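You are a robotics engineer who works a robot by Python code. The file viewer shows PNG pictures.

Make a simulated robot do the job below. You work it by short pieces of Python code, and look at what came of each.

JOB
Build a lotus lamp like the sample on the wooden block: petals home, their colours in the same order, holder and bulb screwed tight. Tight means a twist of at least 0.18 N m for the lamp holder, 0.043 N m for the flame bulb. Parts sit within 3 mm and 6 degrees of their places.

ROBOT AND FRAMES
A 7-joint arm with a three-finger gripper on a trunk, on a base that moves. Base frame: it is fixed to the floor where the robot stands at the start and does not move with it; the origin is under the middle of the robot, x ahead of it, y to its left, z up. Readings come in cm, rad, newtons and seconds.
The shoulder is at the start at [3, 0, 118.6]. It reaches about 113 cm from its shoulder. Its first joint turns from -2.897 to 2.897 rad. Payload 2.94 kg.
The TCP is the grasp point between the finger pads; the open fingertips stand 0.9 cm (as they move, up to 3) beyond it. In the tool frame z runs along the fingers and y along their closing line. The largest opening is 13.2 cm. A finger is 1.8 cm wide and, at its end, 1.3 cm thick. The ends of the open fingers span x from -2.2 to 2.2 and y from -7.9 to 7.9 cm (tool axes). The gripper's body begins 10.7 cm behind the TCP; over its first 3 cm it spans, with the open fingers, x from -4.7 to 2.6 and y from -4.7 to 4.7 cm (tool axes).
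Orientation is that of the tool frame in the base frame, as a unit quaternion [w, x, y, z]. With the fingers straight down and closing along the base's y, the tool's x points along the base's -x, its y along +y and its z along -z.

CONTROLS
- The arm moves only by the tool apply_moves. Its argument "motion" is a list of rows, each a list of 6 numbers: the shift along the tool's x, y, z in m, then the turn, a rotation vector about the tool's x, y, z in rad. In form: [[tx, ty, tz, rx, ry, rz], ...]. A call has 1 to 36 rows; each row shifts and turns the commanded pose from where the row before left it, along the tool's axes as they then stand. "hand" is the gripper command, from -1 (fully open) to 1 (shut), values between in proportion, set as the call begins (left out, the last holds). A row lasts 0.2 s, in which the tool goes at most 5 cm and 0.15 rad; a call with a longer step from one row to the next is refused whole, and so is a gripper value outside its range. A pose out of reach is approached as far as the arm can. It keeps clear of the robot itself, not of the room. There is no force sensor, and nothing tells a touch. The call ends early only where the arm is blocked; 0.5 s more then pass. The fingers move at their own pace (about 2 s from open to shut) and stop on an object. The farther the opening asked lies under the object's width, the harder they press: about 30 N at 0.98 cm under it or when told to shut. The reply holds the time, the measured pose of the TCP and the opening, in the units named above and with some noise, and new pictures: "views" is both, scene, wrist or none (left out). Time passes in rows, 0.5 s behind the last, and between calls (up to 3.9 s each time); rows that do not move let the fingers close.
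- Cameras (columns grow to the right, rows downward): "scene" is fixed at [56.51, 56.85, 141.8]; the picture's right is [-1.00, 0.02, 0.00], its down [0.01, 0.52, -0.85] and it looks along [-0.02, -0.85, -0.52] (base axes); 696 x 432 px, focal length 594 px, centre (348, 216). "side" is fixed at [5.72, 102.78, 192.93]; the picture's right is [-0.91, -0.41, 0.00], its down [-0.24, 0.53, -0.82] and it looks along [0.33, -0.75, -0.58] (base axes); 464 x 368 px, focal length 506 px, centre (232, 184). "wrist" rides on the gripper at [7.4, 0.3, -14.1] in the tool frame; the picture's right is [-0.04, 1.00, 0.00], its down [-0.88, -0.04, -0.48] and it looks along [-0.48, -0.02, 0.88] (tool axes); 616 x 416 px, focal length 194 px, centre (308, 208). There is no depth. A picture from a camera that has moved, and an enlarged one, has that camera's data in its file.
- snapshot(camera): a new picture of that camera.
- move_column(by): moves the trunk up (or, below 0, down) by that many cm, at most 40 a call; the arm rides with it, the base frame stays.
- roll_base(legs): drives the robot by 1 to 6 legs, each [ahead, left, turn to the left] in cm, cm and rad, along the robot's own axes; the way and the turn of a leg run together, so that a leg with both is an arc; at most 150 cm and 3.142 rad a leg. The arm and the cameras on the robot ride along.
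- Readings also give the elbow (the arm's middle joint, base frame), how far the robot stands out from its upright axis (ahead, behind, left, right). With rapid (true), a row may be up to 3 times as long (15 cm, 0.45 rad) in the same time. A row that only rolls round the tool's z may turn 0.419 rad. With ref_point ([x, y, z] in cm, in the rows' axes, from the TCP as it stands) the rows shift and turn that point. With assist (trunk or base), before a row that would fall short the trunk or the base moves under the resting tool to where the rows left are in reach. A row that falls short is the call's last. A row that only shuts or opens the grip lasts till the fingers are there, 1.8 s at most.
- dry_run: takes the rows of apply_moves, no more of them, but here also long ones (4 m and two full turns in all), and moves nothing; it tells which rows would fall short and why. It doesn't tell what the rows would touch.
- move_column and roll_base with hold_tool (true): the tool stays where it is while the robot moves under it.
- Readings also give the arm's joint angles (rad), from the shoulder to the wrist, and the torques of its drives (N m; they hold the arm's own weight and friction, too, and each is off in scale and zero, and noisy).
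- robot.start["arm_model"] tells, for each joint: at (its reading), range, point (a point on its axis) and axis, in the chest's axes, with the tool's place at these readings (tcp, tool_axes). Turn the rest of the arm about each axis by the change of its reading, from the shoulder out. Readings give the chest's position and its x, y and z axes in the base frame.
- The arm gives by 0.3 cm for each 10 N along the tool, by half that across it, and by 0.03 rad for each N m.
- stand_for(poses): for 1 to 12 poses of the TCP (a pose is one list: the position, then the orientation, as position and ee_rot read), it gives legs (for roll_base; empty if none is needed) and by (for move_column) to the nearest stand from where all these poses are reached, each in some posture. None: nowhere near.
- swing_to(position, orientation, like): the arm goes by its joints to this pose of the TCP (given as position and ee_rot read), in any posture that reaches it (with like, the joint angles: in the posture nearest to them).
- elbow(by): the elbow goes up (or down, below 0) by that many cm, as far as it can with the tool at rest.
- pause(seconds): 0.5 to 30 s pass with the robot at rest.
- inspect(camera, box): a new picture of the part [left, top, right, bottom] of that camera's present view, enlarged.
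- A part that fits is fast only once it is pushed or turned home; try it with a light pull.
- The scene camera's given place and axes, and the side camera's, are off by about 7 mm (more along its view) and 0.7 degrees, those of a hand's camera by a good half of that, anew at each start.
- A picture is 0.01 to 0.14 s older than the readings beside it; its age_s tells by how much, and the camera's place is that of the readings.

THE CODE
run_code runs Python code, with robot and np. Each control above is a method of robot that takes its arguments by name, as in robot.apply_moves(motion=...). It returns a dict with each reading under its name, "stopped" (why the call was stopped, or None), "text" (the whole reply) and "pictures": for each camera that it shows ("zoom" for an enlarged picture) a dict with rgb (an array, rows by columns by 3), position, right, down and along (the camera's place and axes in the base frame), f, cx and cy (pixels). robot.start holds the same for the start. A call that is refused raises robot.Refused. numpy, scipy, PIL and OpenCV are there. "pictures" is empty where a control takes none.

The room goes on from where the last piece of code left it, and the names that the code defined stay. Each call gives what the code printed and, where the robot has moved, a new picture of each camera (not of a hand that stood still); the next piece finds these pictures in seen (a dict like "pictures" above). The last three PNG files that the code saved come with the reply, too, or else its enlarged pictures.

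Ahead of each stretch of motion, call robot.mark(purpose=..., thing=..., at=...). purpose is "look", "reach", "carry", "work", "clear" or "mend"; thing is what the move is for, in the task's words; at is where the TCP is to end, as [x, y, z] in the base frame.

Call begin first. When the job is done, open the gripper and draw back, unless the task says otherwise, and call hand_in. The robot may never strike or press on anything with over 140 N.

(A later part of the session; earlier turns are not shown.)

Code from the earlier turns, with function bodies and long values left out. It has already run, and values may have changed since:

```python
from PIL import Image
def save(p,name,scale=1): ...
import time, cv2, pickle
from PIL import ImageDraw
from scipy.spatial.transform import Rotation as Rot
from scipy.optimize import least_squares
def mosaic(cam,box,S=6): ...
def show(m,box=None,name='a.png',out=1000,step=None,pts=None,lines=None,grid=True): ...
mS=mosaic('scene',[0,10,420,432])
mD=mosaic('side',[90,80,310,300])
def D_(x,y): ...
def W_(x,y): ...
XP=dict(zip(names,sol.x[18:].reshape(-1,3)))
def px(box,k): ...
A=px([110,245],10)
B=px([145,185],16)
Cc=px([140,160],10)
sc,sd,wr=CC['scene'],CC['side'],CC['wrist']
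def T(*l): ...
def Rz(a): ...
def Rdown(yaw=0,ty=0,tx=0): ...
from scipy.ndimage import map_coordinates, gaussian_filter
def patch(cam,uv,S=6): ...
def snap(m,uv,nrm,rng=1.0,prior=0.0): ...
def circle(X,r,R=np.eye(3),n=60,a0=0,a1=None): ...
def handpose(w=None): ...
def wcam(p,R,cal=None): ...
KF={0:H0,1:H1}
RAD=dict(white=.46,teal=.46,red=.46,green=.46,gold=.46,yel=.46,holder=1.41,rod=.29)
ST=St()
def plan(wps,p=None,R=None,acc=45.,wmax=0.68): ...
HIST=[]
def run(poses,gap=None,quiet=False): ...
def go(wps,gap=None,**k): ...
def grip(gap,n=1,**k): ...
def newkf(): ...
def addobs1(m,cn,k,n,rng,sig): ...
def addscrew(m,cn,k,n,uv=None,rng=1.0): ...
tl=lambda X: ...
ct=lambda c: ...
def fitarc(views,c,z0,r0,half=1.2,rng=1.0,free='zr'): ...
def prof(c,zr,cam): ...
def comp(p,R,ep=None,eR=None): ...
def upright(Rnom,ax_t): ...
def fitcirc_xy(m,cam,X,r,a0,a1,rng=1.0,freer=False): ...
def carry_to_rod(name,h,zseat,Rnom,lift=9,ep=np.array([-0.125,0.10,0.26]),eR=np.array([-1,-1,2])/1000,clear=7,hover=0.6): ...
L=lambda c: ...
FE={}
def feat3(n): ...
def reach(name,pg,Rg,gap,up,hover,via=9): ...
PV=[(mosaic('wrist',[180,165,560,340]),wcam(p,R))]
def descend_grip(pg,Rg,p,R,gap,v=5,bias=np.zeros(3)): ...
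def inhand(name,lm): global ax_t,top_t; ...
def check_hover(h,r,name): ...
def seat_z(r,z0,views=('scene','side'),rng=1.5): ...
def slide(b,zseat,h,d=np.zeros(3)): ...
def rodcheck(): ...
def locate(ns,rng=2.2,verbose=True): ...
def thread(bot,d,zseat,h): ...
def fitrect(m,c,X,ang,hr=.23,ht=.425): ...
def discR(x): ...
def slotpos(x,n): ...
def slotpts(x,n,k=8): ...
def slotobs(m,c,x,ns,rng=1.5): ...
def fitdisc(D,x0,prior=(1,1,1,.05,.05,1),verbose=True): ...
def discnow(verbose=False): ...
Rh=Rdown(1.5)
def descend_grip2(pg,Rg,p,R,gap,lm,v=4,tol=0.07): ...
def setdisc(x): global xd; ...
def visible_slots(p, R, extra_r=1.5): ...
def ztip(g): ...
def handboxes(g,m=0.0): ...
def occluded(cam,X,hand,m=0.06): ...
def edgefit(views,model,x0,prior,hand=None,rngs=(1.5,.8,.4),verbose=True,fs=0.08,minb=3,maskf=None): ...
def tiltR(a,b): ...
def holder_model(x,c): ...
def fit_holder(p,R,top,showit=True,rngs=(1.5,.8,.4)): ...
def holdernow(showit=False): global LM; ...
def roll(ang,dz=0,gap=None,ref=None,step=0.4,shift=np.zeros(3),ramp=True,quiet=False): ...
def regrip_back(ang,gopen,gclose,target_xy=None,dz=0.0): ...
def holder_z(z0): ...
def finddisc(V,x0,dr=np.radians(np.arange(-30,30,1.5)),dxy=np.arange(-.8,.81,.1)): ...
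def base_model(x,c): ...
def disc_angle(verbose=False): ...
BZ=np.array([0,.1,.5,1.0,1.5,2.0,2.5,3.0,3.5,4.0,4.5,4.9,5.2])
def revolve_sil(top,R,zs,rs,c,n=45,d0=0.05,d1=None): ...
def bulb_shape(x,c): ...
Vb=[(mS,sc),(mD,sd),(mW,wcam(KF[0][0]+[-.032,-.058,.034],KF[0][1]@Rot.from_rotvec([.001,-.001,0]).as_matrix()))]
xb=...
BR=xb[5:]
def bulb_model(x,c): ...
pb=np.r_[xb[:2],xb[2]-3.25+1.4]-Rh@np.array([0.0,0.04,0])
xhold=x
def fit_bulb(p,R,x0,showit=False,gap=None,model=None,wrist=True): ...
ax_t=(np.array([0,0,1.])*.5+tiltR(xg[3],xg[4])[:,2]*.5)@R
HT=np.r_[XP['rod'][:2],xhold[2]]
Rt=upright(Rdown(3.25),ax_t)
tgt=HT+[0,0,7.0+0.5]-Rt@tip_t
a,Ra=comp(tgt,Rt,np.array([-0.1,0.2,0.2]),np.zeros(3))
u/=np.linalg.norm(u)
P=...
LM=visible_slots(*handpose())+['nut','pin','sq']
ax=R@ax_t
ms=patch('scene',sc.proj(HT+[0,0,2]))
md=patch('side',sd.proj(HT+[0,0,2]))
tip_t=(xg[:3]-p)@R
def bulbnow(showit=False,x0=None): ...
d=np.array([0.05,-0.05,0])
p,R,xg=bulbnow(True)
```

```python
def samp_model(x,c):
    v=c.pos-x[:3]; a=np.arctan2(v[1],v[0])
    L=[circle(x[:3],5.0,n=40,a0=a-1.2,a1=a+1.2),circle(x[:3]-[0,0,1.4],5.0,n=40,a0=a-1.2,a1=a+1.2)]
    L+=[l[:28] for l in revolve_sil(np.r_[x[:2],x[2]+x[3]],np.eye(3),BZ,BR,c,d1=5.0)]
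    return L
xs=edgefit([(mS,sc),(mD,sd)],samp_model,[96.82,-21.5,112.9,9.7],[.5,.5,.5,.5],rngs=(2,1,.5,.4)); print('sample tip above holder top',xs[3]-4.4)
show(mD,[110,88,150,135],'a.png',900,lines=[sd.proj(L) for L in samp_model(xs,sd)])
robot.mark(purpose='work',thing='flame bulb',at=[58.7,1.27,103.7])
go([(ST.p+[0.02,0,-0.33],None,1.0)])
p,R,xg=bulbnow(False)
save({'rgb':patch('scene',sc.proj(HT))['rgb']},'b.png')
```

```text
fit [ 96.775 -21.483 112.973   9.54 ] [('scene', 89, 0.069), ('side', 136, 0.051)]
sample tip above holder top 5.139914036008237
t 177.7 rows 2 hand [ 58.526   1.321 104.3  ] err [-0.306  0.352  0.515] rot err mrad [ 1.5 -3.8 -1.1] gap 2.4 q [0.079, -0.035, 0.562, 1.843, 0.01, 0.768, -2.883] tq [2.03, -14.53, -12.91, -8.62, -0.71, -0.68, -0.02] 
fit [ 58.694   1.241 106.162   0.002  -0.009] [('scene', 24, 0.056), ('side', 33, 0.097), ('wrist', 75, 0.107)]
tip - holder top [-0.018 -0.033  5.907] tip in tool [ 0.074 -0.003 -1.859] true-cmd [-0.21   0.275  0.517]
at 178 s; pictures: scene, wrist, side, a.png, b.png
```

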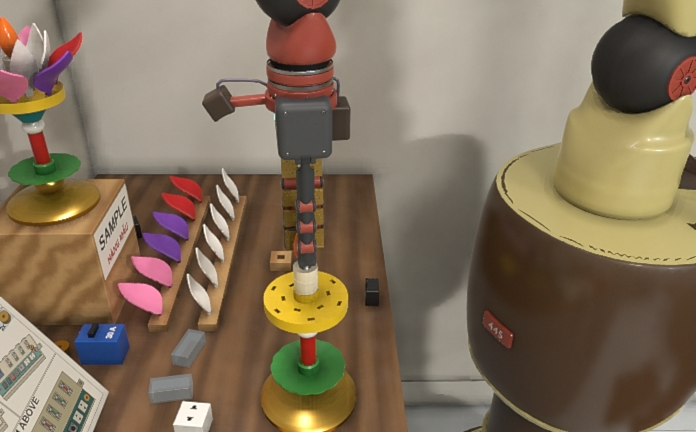

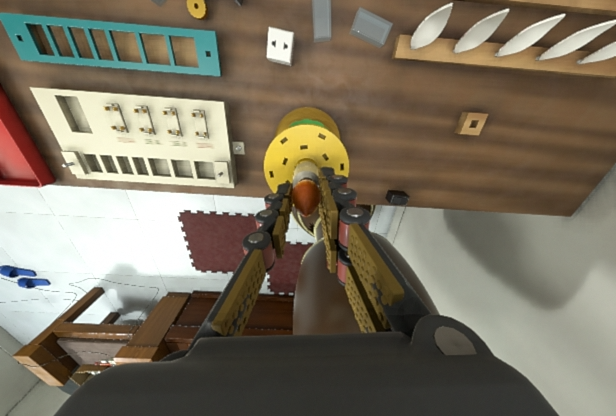

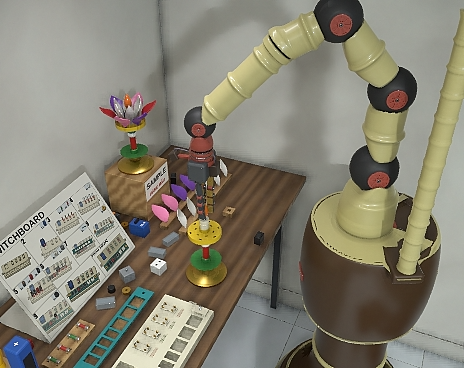

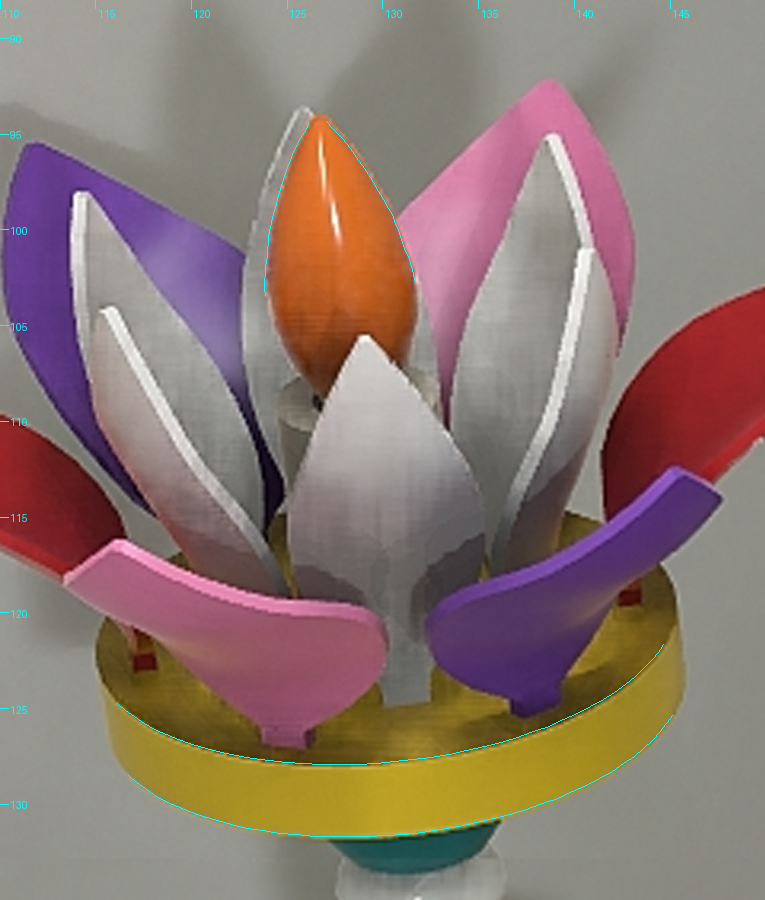

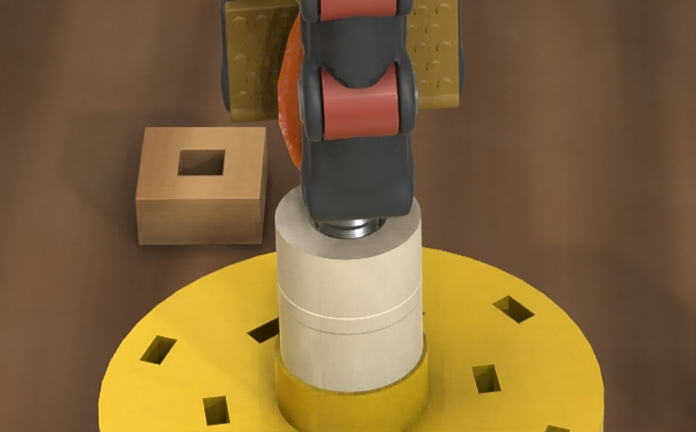

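```python
roll(5.75,dz=0.23,ref=[0.06,0.02,0],shift=np.array([-0.06,0.08,0.25]),step=0.4)
def bulb_z(z0):
    c=np.r_[HT[:2],z0-3]; V=[(patch('scene',sc.proj(c)),sc),(patch('side',sd.proj(c)),sd)]
    x=edgefit(V,bulb_model,np.r_[HT[:2],z0,0,0],[.1,.03,.3,.003,.003],(*handpose(),ST.r['finger_gap']),rngs=(1.5,.8,.4,.4))
    print('bulb tip above holder',x[2]-HT[2]); return x,V
x,V=bulb_z(HT[2]+5.67); show(V[0][0],[275,215,335,280],'a.png',800,lines=[sc.proj(L) for L in bulb_model(x,sc)])
disc_angle()
```

```text
t 181.4 rows 16 err [-0.171  0.32   0.183] rot err mrad [-0.6 -6.2  0.3] gap 2.4 q [0.073, -0.031, 0.56, 1.85, 0.002, 0.759, 2.873] tq [-0.82, -16.84, -15.53, -9.55, 0.24, -0.42, -0.02]
fit [ 58.729   1.258 105.9     0.003   0.004] [('scene', 44, 0.045), ('side', 27, 0.051)]
bulb tip above holder 5.645109433714623
disc [58.723  1.291 95.849] tilt [-0.5  0.1] ang 39.55 20
at 181 s; pictures: scene, wrist, side, a.png
```

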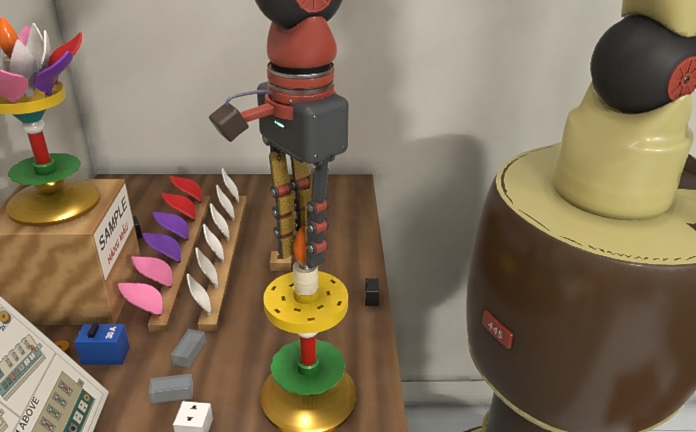

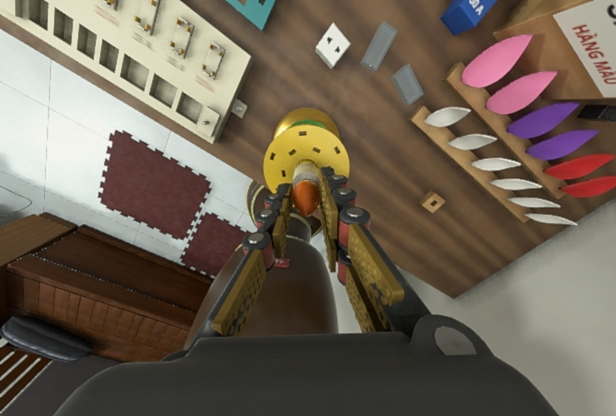

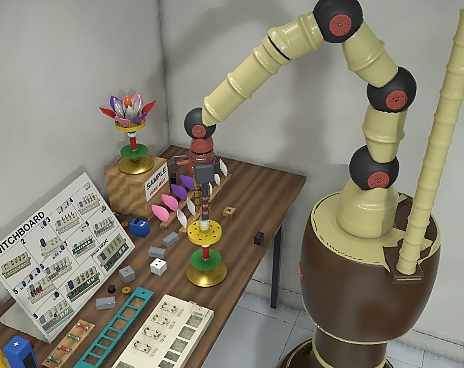

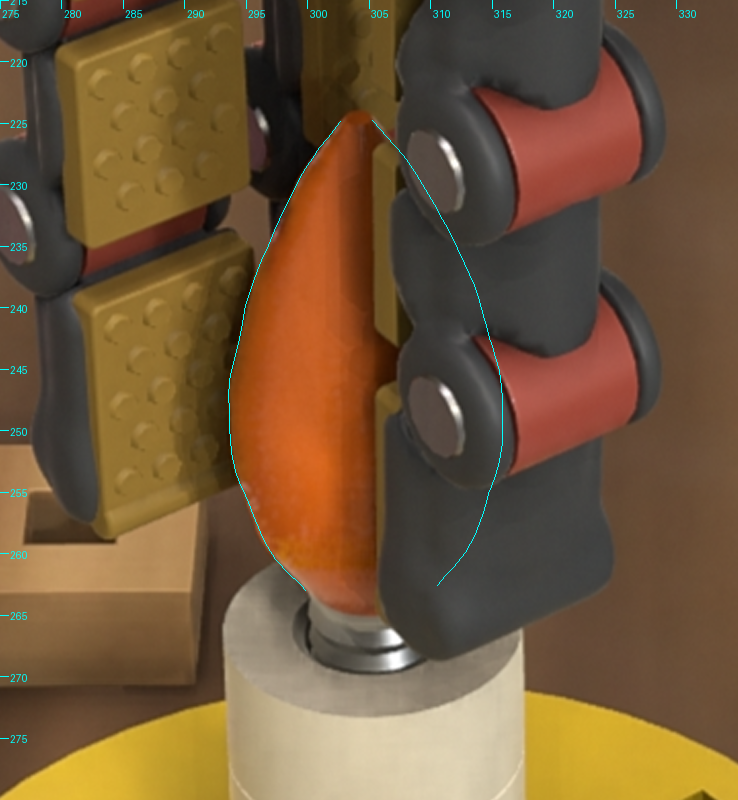

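```python
regrip_back(5.75,3.6,2.05,(58.82,1.03),0.0)
roll(5.75,dz=0.24,step=0.4)
x,V=bulb_z(HT[2]+5.40); show(V[0][0],[275,215,335,280],'a.png',800,lines=[sc.proj(L) for L in bulb_model(x,sc)])
disc_angle()
show(mS,[0,45,30,75],'b.png',700); show(mD,[120,102,136,118],'c.png',700)
```

```text
t 187.0 rows 1 hand [ 58.636   1.293 104.051] err [-0.184  0.263  0.246] rot err mrad [-4.9 -0.2  1.3] gap 2.37 q [0.075, -0.03, 0.567, 1.841, 0.005, 0.766, -2.88] tq [-0.71, -18.06, -16.6, -10.96, 0.14, -0.05, -0.02] 
t 190.6 rows 16 err [-0.185  0.275  0.064] rot err mrad [-0.2 -4.3 -2.1] gap 2.37 q [0.075, -0.028, 0.565, 1.85, 0.005, 0.752, 2.873] tq [-0.79, -18.4, -17.31, -10.69, 0.36, -0.05, -0.06]
fit [ 58.72    1.259 105.643   0.002   0.003] [('scene', 43, 0.04), ('side', 26, 0.041)]
bulb tip above holder 5.388111191485862
disc [58.721  1.291 95.848] tilt [-0.7  0.1] ang 39.55 20
at 191 s; pictures: scene, wrist, side, a.png, b.png, c.png
```

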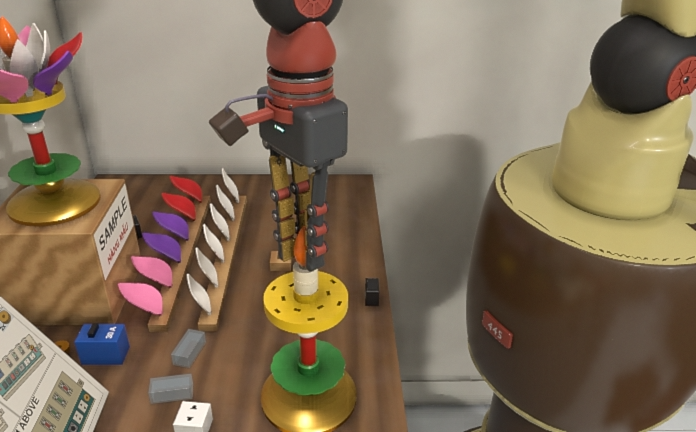

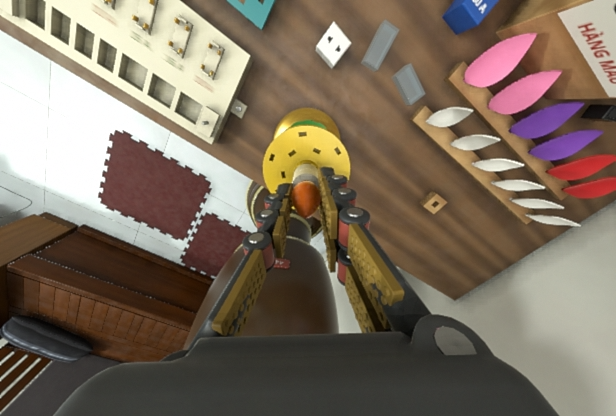

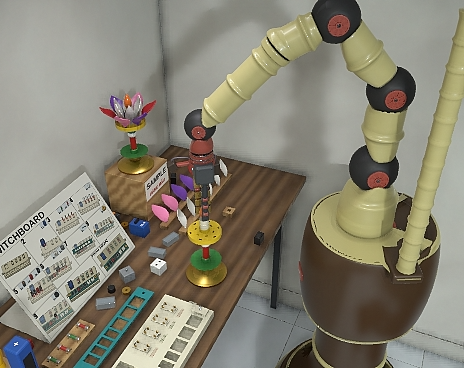

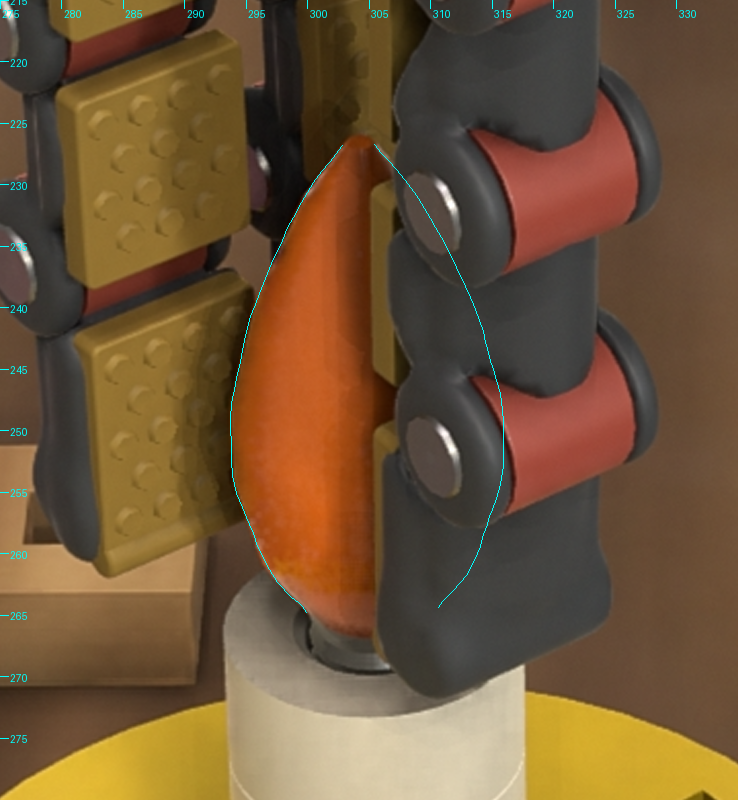

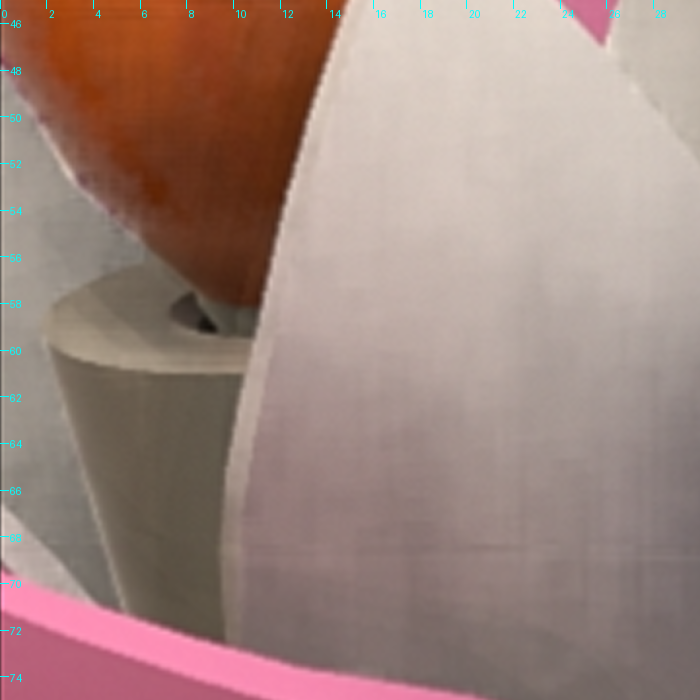

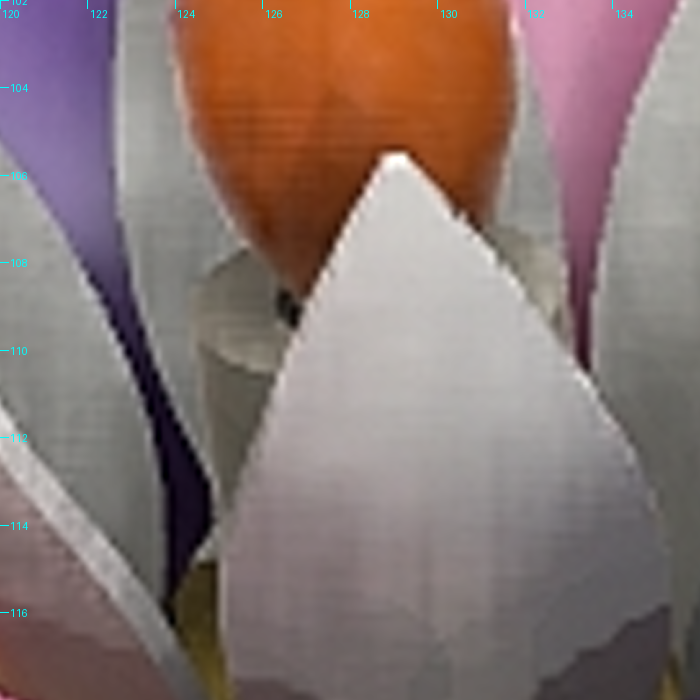

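```python
cs=xs[:3]+[0,0,4.4]
for nm,m,c,pts,tip in [('scene',mS,sc,[px([0,45],700/30)(*q) for q in [(47,338),(75,360),(130,371),(230,373),(70,302),(110,278)]],None),('side',mD,sd,[px([120,102],700/16)(*q) for q in [(197,320),(210,280),(240,255),(215,352),(265,372),(520,237),(555,265)]],None)]:
    def f(x):
        C=c.proj(circle(np.r_[xs[0]+x[1],xs[1],x[0]],1.405,n=2000)); return [np.min(np.linalg.norm(C-q,axis=1)) for q in pts]
    o=least_squares(f,[cs[2],0],diff_step=None,x_scale=.1,method='trf'); 
    g=[(np.sum(np.square(f([z,dx]))),z,dx) for z in np.arange(cs[2]-.3,cs[2]+.3,.01) for dx in np.arange(-.15,.15,.02)]; e,zh,dx=min(g)
    xx=edgefit([(m,c)],lambda x,c:[l[:28] for l in revolve_sil(x[:3],np.eye(3),BZ,BR,c,d1=5.0)],np.r_[xs[0]+dx,xs[1],zh+5.25],[.1,.001,.3],rngs=(1.2,.6,.4),verbose=False)
    print(nm,e,zh,dx,xx,'tip above holder',xx[2]-zh)
    if nm=='scene': show(m,[0,10,35,70],'a.png',900,lines=[c.proj(L) for L in revolve_sil(xx,np.eye(3),BZ,BR,c)]+[c.proj(circle(np.r_[xs[0]+dx,xs[1],zh],1.405,n=61,a1=2*np.pi))])
```

```text
scene 0.04899512740765093 117.36251359863883 -0.010000000000000064 [ 96.819 -21.483 122.599] tip above holder 5.236735078650611
side 0.06351858236685895 117.33251359863881 -0.07000000000000003 [ 96.75  -21.483 122.512] tip above holder 5.179779568370606
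at 191 s; pictures: a.png
```

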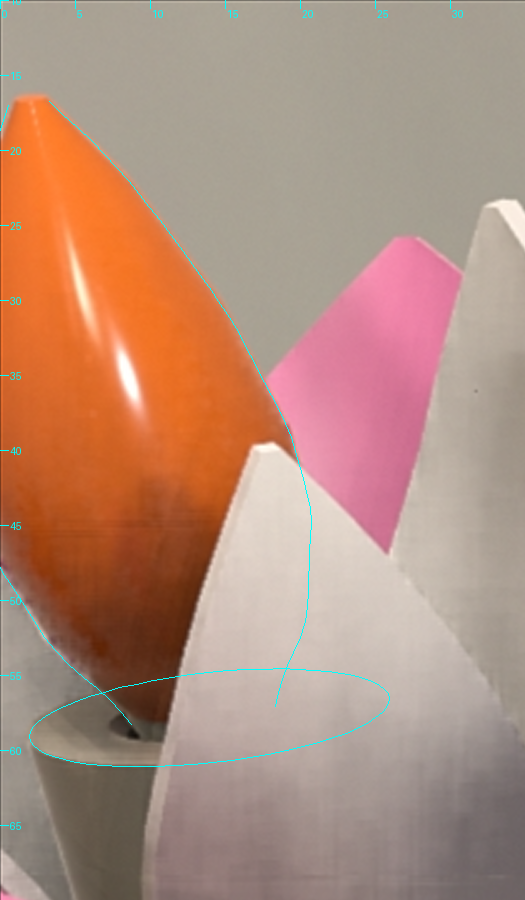

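```python
regrip_back(5.75,3.6,2.15,(58.82,1.03),0.0)
def tq7(n=3):
    v=[ST.r['joint torques'][6]]+[robot.pause(seconds=0.5)['joint torques'][6] for _ in range(n-1)]; return np.array(v)
roll(3.6,dz=0.16,step=0.4); turned=3.6
for i in range(7):
    v=tq7(2)
    if v.mean()>-0.01: v=np.r_[v,tq7(4)[1:]]
    print('turned',turned,'tq',v,v.mean()+0.045)
    if len(v)>2 and v.mean()+0.045>0.045: break
    roll(0.25,dz=0.01,ramp=False,step=0.14,quiet=True); turned+=0.25
x,V=bulb_z(HT[2]+5.2); show(V[0][0],[275,215,335,280],'a.png',800,lines=[sc.proj(L) for L in bulb_model(x,sc)])
disc_angle(); print(ST.r['joint angles'],ST.eR*1000)
```

```text
t 196.4 rows 1 hand [ 58.6     1.341 103.584] err [-0.22   0.311  0.019] rot err mrad [ 4.  -1.9  0.9] gap 2.37 q [0.08, -0.03, 0.572, 1.843, 0.014, 0.754, -2.892] tq [1.43, -19.55, -16.81, -9.31, -0.45, 0.49, -0.05] 
t 198.8 rows 10 err [-0.155  0.18   0.042] rot err mrad [-3.6 -4.  -0.5] gap 2.37 q [0.077, -0.03, 0.571, 1.85, 0.007, 0.745, 0.719] tq [-0.72, -18.47, -15.09, -7.95, 0.13, 0.68, -0.08]
turned 3.6 tq [-0.08 -0.1 ] -0.045
turned 3.85 tq [ 0.01 -0.09] 0.0049999999999999975
turned 4.1 tq [-0.07 -0.08] -0.030000000000000013
turned 4.35 tq [ 0.04 -0.04 -0.02 -0.03  0.03] 0.040999999999999995
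turned 4.6 tq [ 0.    0.06 -0.02 -0.01  0.  ] 0.051
fit [ 58.696   1.27  105.422  -0.011  -0.001] [('scene', 49, 0.078), ('side', 53, 0.029)]
bulb tip above holder 5.166349738072441
disc [58.713  1.285 95.847] tilt [-0.2 -0.3] ang 39.54 20
[0.079, -0.026, 0.569, 1.848, 0.012, 0.75, 1.707] [1.951 2.283 5.611]
at 208 s; pictures: scene, wrist, side, a.png
```

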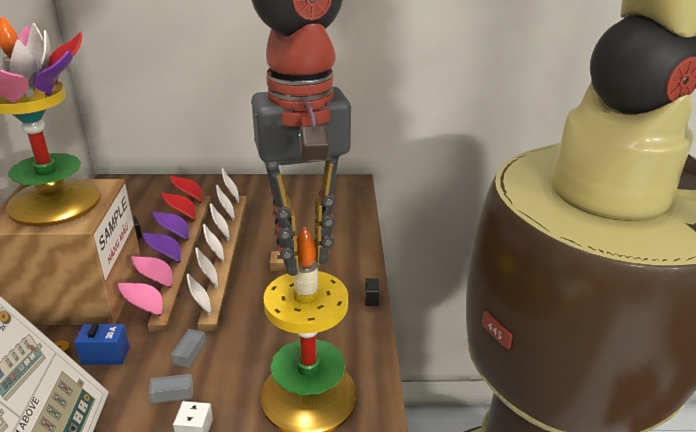

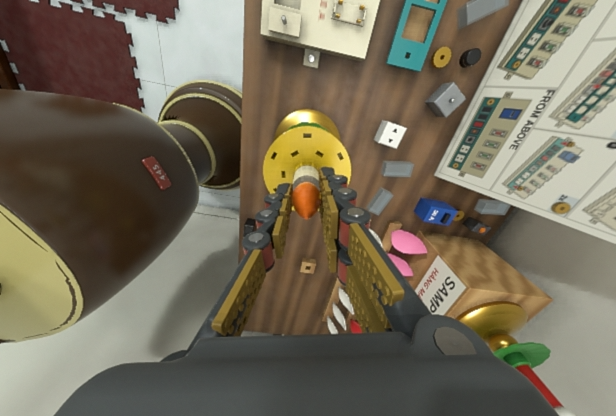

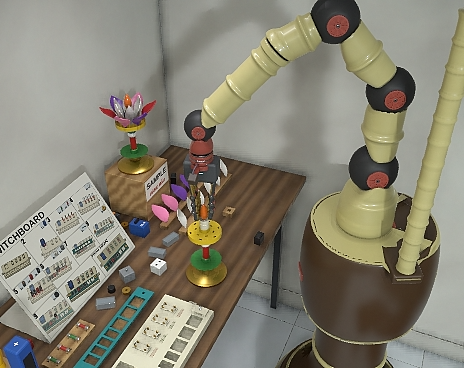

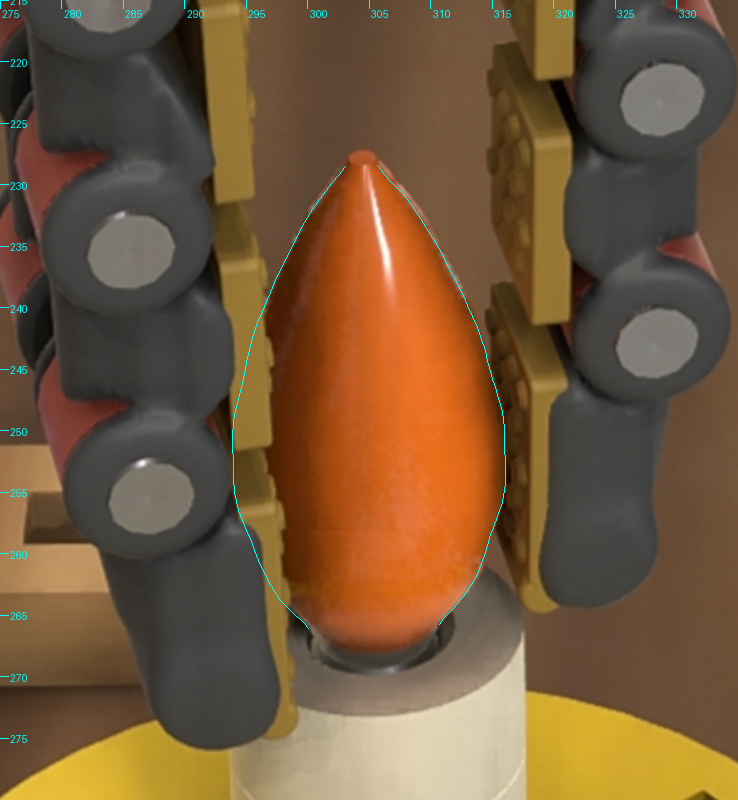

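```python
m0=V[0][0]
roll(0.25,dz=0.01,ramp=False,step=0.14); turned+=0.25
v=tq7(8); print('turned',turned,v,v.mean()+0.045,v.std()/np.sqrt(8))
x,V=bulb_z(HT[2]+5.2); m1=V[0][0]
def tipv(m):
    uv=np.c_[np.linspace(303.9,304.9,7),np.full(7,227.2)]; s_,b=snap(m,uv,np.tile([0,1.],(7,1)),.8); return (227.2+s_).mean()
print(tipv(m0),tipv(m1))
disc_angle(); show(m1,[275,215,335,280],'a.png',600)
free=[h['joint torques'][6] for h in HIST[:60]]; print(np.mean(free),np.std(free))
```

```text
t 208.3 rows 2 err [-0.218  0.247  0.151] rot err mrad [ 3.  -4.6  2.9] gap 2.36 q [0.079, -0.03, 0.569, 1.852, 0.012, 0.745, 1.96] tq [0.94, -18.25, -16.61, -9.42, 0.02, 0.62, 0.0]
turned 4.85 [ 0.    0.   -0.03 -0.02 -0.06 -0.06 -0.07 -0.05] 0.00875 0.0091749489099395
fit [ 58.672   1.267 105.477   0.002  -0.005] [('scene', 58, 0.055), ('side', 39, 0.044)]
bulb tip above holder 5.222137773840828
227.23920781848776 227.26105203183943
disc [58.712  1.289 95.85 ] tilt [-0.4 -0.1] ang 39.52 20
-0.04583333333333332 0.040591118349817476
at 212 s; pictures: scene, wrist, side, a.png
```

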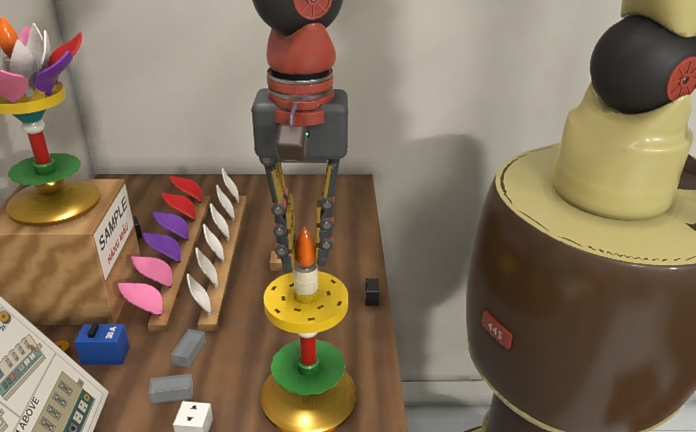

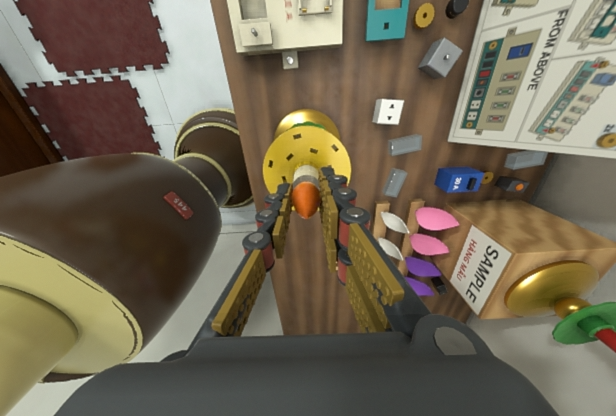

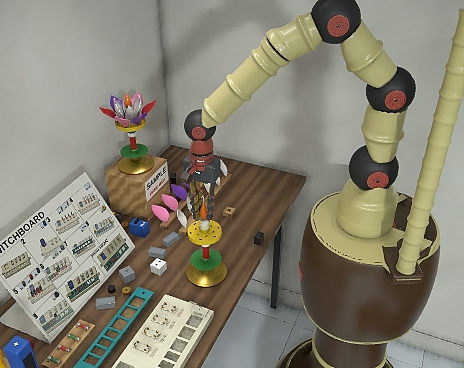

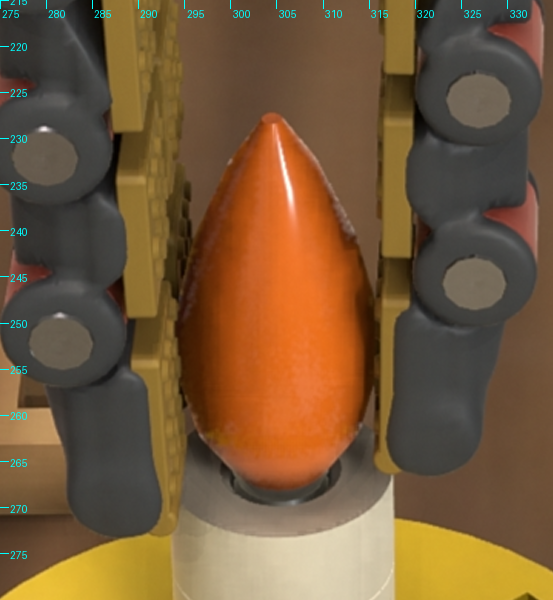

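```python
grip(1.8,1)
def tipnow():
    m=patch('scene',sc.proj(np.r_[HT[:2],HT[2]+2.2])); return m
base=np.mean([tipv(tipnow()) for _ in range(3)]); print(base)
for i in range(4):
    roll(0.1,ramp=False,quiet=True); turned+=.1
    v=tq7(3); print('turned',round(turned,2),v,round(v.mean()+0.045,3),'rot err',round(ST.eR[2]*1000,1),'j7',ST.r['joint angles'][6],'tip',round(np.mean([tipv(tipnow()) for _ in range(3)])-base,3),ST.r['joint torques'])
    if v.mean()+0.045>0.085: break
disc_angle()
```

```text
t 212.6 rows 1 hand [ 58.603   1.273 103.504] err [-0.217  0.243  0.149] rot err mrad [ 2.  -4.1  1.2] gap 2.36 q [0.077, -0.028, 0.569, 1.852, 0.01, 0.747, 1.963] tq [-0.22, -19.24, -16.79, -9.84, -0.02, 0.42, -0.03] 
227.29245276663468
turned 4.95 [0.19 0.19 0.14] 0.218 rot err 15.2 j7 2.049 tip -0.072 [1.34, -18.96, -16.38, -9.3, -0.09, 0.69, 0.19]
disc [58.711  1.288 95.852] tilt [ 0.  -0.3] ang 39.44 20
at 214 s; pictures: scene, wrist, side, 1002_zoom.png, 1003_zoom.png, 1004_zoom.png
```

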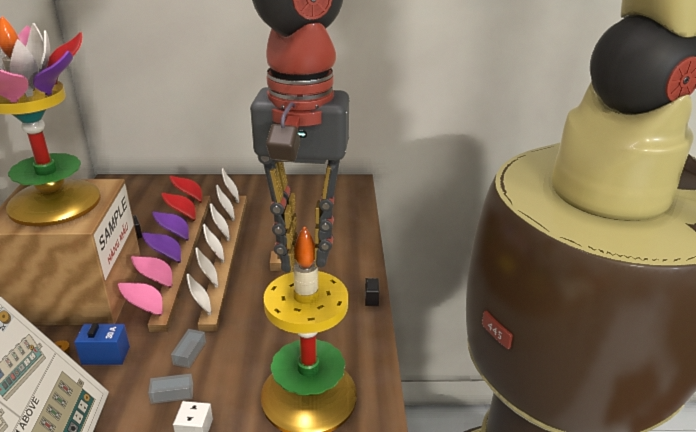

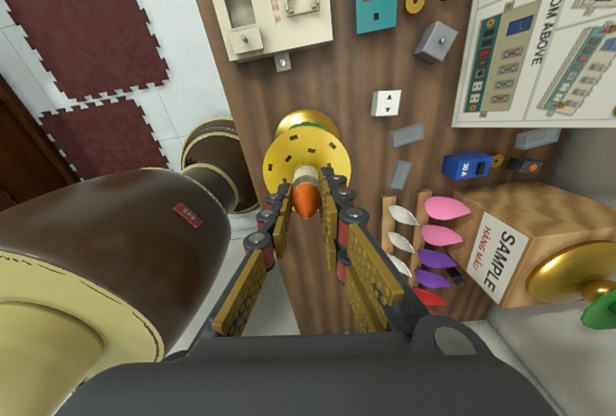

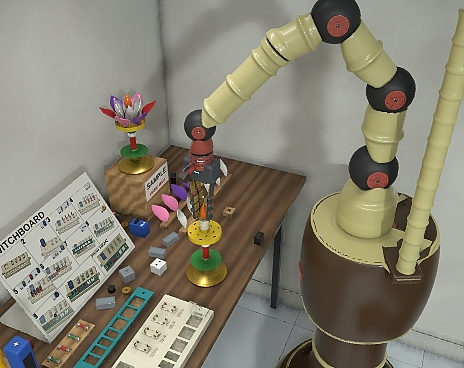

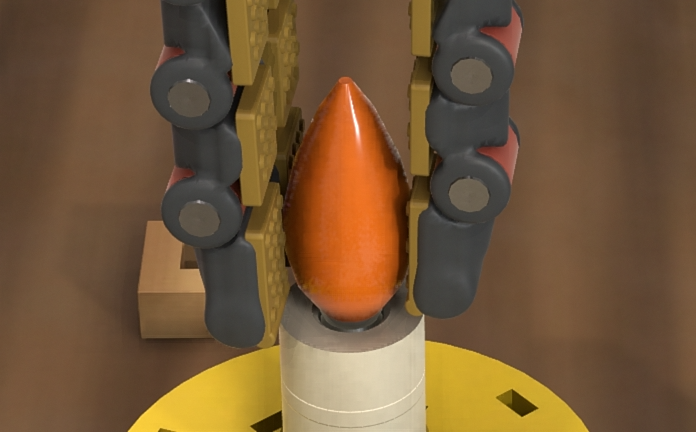

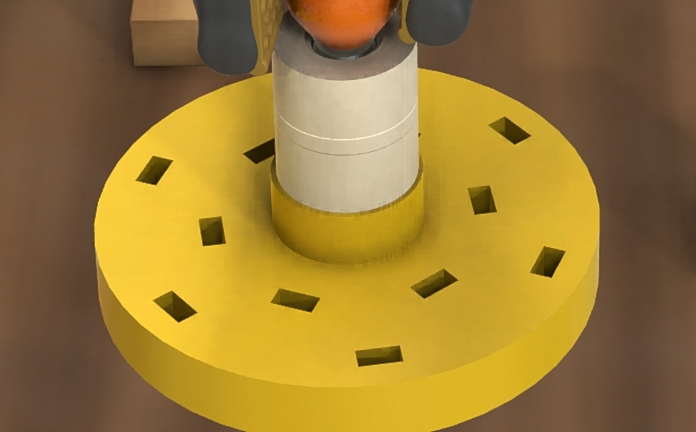

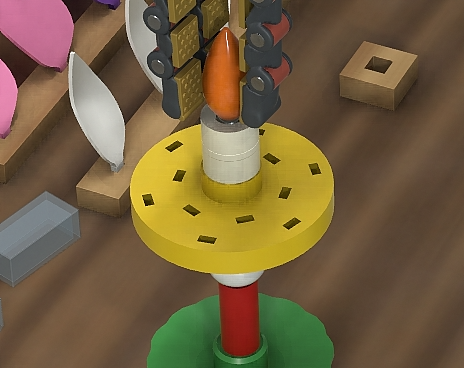

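```python
for i,(m,c) in enumerate(PV): print(i,c.pos)
show(PV[-1][0],None,'a.png',1320); show(PV[0][0],None,'b.png',1520)
wW=Vb[2][1]; w1=wcam(KF[1][0]+[.029,.032,.002],KF[1][1])
B1=px([210,200],8)
print(T((sc,A(1063,791)),(sd,B(654,764)),(wW,W_(1028,613)),(w1,B1(1321,417))))
print(T((sc,A(564,796)),(sd,B(348,673)),(w1,B1(1209,561))))
print(T((sc,Cc(1063,357)),(sd,D_(619,142)),(wW,W_(57,645)),(w1,B1(222,22))))
print('tips',T((sc,A(787,291)),(sd,B(531,371)),(wW,W_(1029,861)),(w1,B1(1263,643))),T((sc,A(97,383)),(sd,B(117,315)),(w1,B1(1093,799))))
```

```text
0 [ 61.377 -30.987 100.651]
1 [ 59.277 -46.524  97.78 ]
2 [ 60.383 -37.156  98.562]
3 [ 53.054 -16.536  98.34 ]
4 [ 63.425 -35.82  100.358]
(array([ 72.963, -11.908,  79.606]), [[0.06, -0.01], [-0.17, -0.05], [0.04, -0.05], [-0.05, -0.01]])
(array([ 80.469, -11.968,  79.574]), [[0.04, -0.03], [-0.16, -0.0], [0.0, -0.05]])
(array([ 72.682, -50.792,  79.651]), [[0.12, 0.03], [-0.0, -0.05], [0.11, -0.17], [-0.15, 0.2]])
tips (array([ 76.667, -14.425,  87.247]), [[-0.15, -0.11], [0.03, 0.05], [-0.05, -0.06], [0.18, -0.17]]) (array([ 87.062, -14.471,  85.605]), [[-0.1, -0.11], [-0.09, -0.06], [0.15, -0.3]])
at 214 s; pictures: a.png, b.png
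```

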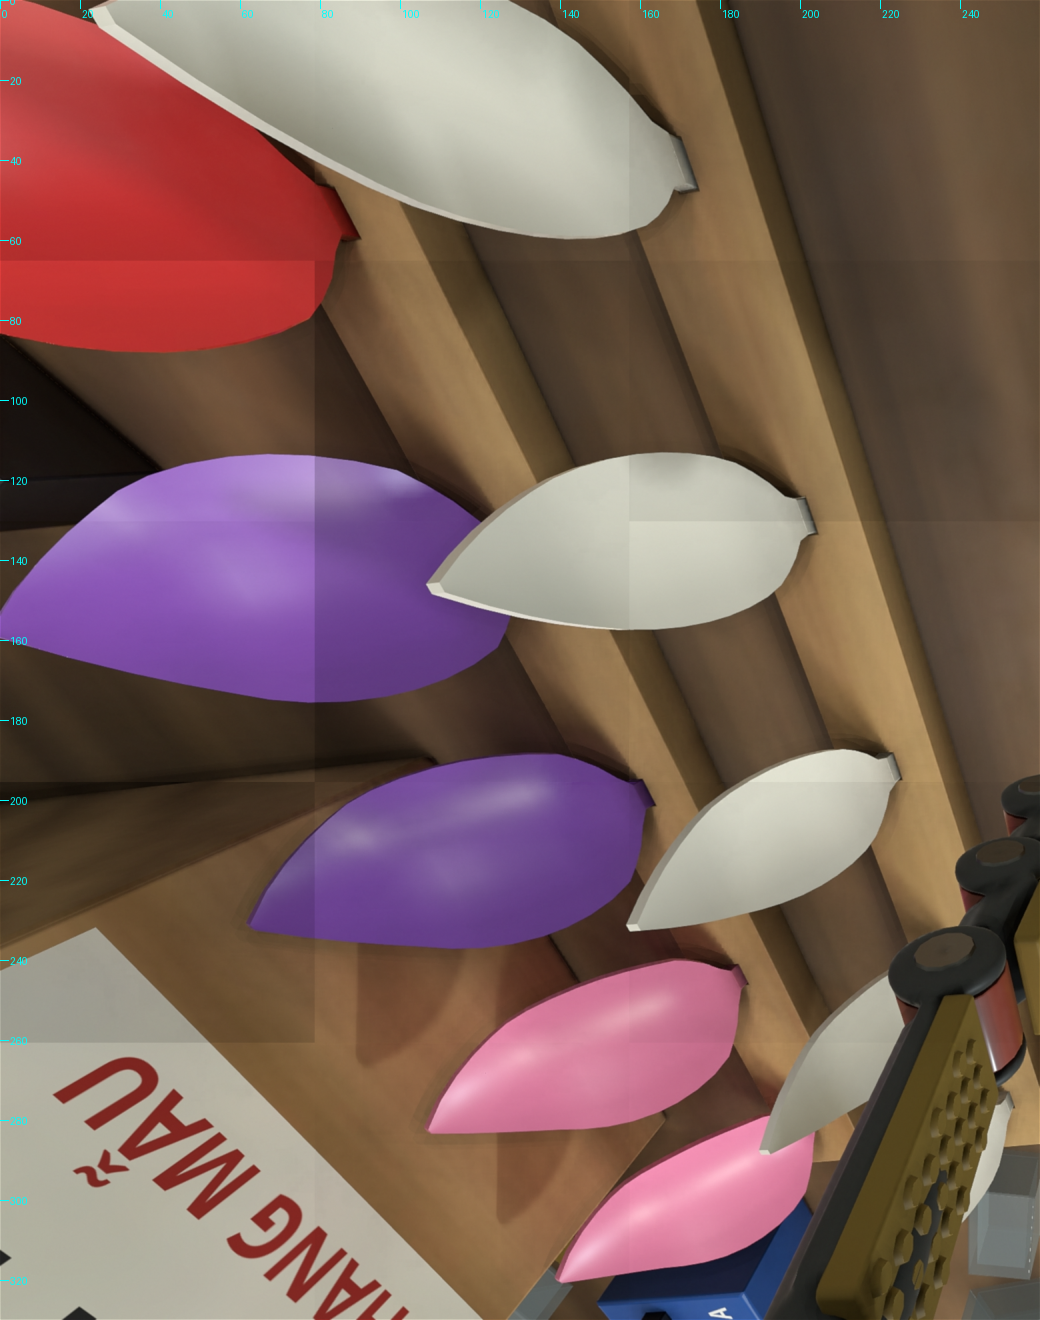

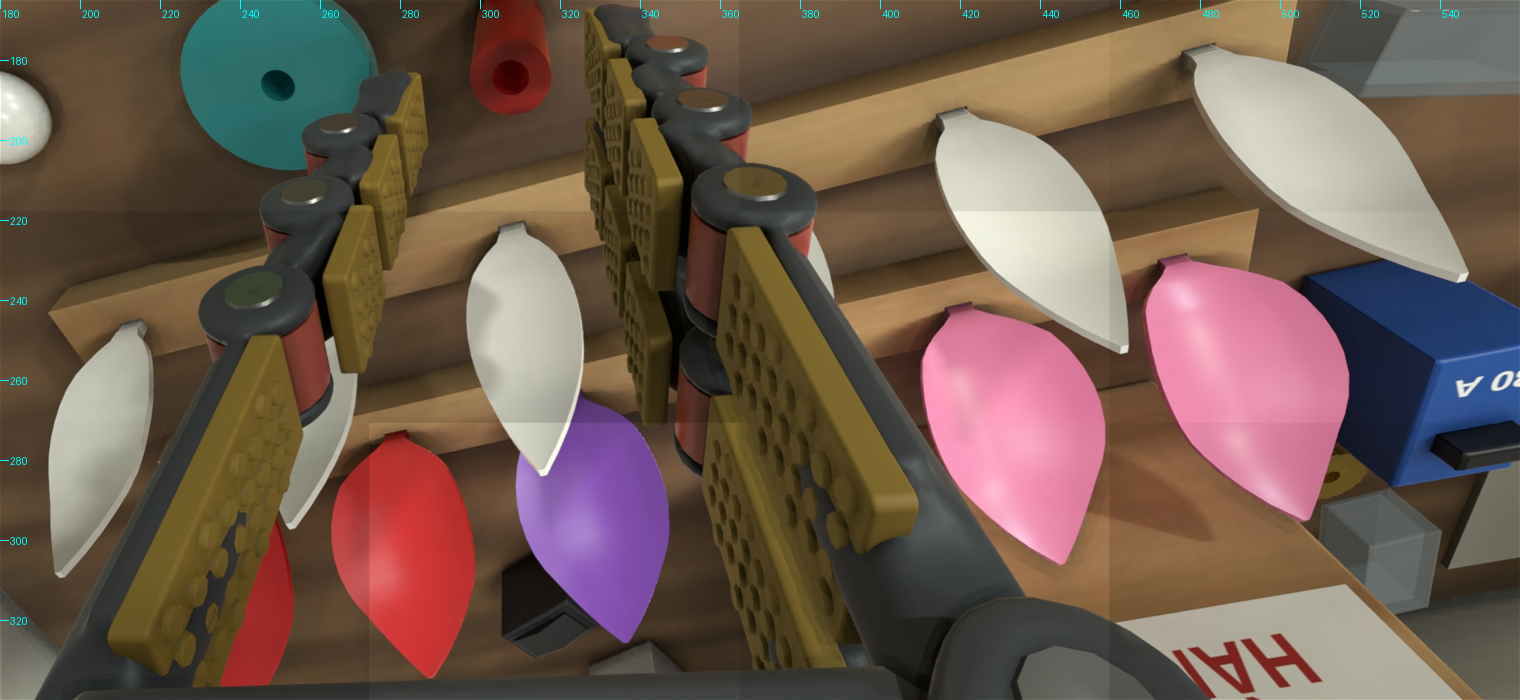

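```python
from scipy.interpolate import CubicSpline
SK=np.array([0,.08,.17,.27,.38,.5,.62,.74,.87,1.]); NS=41; SS=np.linspace(0,1,NS); VV=np.array([-1,-.75,-.5,-.25,0,.25,.5,.75,1.])
BM=CubicSpline(SK,np.eye(len(SK)),bc_type='natural')(SS)
def petal_pts(sh):
    """sh: L,theta,h0,t,w[10],n[8],c[8] -> (2,NS,9,3), face 0 inner"""
    L,th,h0,t=sh[:4]; w=BM@sh[4:14]; n=BM@np.r_[0,sh[14:22],0]; c=BM@np.r_[0,sh[22:30],0]
    e=np.array([np.sin(th),0,np.cos(th)]); o=np.array([np.cos(th),0,-np.sin(th)])
    mid=np.array([0,0,h0])+(SS*L)[:,None,None]*e+(n[:,None]-c[:,None]*VV[None]**2)[...,None]*o+(w[:,None]*VV[None])[...,None]*np.array([0,1.,0])
    tg=np.gradient(mid[:,4],axis=0); nn=np.c_[tg[:,2],0*tg[:,0],-tg[:,0]]; nn/=np.linalg.norm(nn,axis=1,keepdims=True)
    return np.stack([mid-nn[:,None]*t/2,mid+nn[:,None]*t/2])
def poseM(x): # x,y,z,tilt about own x,lean about own y,yaw
    return np.array(x[:3]),Rz(x[5])@Rot.from_rotvec([x[3],x[4],0]).as_matrix()
def place(Pp,x): p,R=poseM(x); return Pp@R.T+p
def rast(uv,m,S=6,org=None,size=None):
    img=np.zeros(size,np.uint8); q=np.round(((uv-org)*S-.5)*16).astype(np.int32)
    ring=np.concatenate([q[0],q[1][:,::-1]],1)
    for i in range(NS-1): cv2.fillConvexPoly(img,cv2.convexHull(np.concatenate([ring[i],ring[i+1]])),1,8,4) if False else None
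    K=ring.shape[1]
    for i in range(NS-1):
        for j in range(K): cv2.fillConvexPoly(img,np.array([ring[i,j],ring[i+1,j],ring[i+1,(j+1)%K],ring[i,(j+1)%K]]),1,8,4)
    return img
def silh(P3,c,S=8):
    uv=c.proj(P3); org=uv.reshape(-1,2).min(0)-2; sz=np.ceil((uv.reshape(-1,2).max(0)+2-org)*S).astype(int)
    if sz.max()>4000 or (((P3-c.pos)@c.R[:,2])<1).any(): return None
    img=rast(uv,None,S,org,(sz[1],sz[0])); dt=cv2.distanceTransform(img,cv2.DIST_L2,3)/S
    d=map_coordinates(dt,[(uv[...,1]-org[1])*S-.5,(uv[...,0]-org[0])*S-.5],order=1)
    t=np.gradient(uv,axis=1); n=np.stack([t[...,1],-t[...,0]],-1); n/=np.maximum(np.linalg.norm(n,axis=-1,keepdims=True),1e-9)
    a=uv+n*.35; b=uv-n*.35; g=lambda u:map_coordinates(img,[(u[...,1]-org[1])*S-.5,(u[...,0]-org[0])*S-.5],order=0)
    ia,ib=g(a),g(b); n=np.where((ia>ib)[...,None],-n,n)     # outward
    ok=(d<0.2)&(ia!=ib); ok[:,0]=False
    return dict(uv=uv,n=n,ok=ok,img=img,org=org,S=S,depth=np.linalg.norm(P3-c.pos,axis=-1))
def hidden_by(s,o):
    u=s['uv'].reshape(-1,2); ins=map_coordinates(cv2.dilate(o['img'],np.ones((7,7),np.uint8)),[(u[:,1]-o['org'][1])*o['S']-.5,(u[:,0]-o['org'][0])*o['S']-.5],order=0,mode='constant')>0
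    out=np.zeros(len(u),bool)
    if ins.any():
        from scipy.spatial import cKDTree
        j=cKDTree(o['uv'].reshape(-1,2)).query(u[ins])[1]; out[ins]=o['depth'].ravel()[j]<s['depth'].ravel()[ins]
    return out.reshape(s['ok'].shape)
def petal_data(views,items,fitidx,rng,minb=4):
    """items: list of world point arrays. returns observations for the items in fitidx"""
    D=[]
    for m,c,hand in views:
        Ss=[silh(P,c) for P in items]
        for i in fitidx:
            s=Ss[i]
            if s is None: continue
            ok=s['ok'].copy(); u=s['uv']
            ok&=(u[...,0]>m['l']+2)&(u[...,0]<m['l']+m['rgb'].shape[1]/m['S']-2)&(u[...,1]>m['t']+2)&(u[...,1]<m['t']+m['rgb'].shape[0]/m['S']-2)
            if not ok.any(): continue
            for j,o in enumerate(Ss):
                if j!=i and o is not None: ok&=~hidden_by(s,o)
            if hand is not None: ok&=~occluded(c,items[i].reshape(-1,3),hand,.1).reshape(ok.shape)
            if ok.sum()<4: continue
            sc_=c.f/np.median(s['depth'])   # px per cm
            s_,b=snap(m,u[ok],s['n'][ok],max(rng*sc_,.4),prior=.5); g=b>minb; idx=np.flatnonzero(ok.ravel())[g]
            if g.sum(): D.append((c,i,idx,(u[ok]+s_[:,None]*s['n'][ok])[g],s['n'][ok][g],np.sqrt(np.minimum(b[g]/15,1))/np.hypot(.06,.015*sc_)))
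    return D
def drawsil(m,c,items,name,box=None,out=1200):
    pts=[]
    for P in items:
        s=silh(P,c)
        if s is not None: pts+=list(s['uv'][s['ok']])
    k=show(m,box,name,out); im=Image.open(name); d=ImageDraw.Draw(im); l,t=(box[:2] if box is not None else (m['l'],m['t']))
    for p in pts: x,y=(p[0]-l)*k-.5,(p[1]-t)*k-.5; d.ellipse([x-1,y-1,x+1,y+1],fill=(0,255,0))
    im.save(name)
ZR=79.6
wprof=np.array([.17,.5,.76,.93,1,.97,.84,.64,.36,.04])
shC=np.r_[7.6,np.radians(40.5),.3,.3,wprof*2.45,np.zeros(8)+.25,.5*wprof[1:-1]**2]; shC[4]=.4
shW=np.r_[7.75,np.radians(17.5),.3,.3,wprof*1.65,np.zeros(8)+.25,.4*wprof[1:-1]**2]; shW[4]=.4
ry=-0.007
YS=np.array([-14.40,-21.21,-28.02,-34.83,-41.64,-48.45])
RP=np.array([[74.37+(y+14.4)*.0068,y,ZR,0,0,ry] for y in YS]+[[81.88+(y+14.4)*.0068,y-.06,ZR,0,0,ry] for y in YS])
items=[place(petal_pts(shW if i<6 else shC),RP[i]) for i in range(12)]
drawsil(mS,sc,items,'a.png',[110,160,255,335],1300); drawsil(PV[0][0],PV[0][1],items,'b.png',None,1520)
```

```text
at 214 s; pictures: a.png, b.png
```

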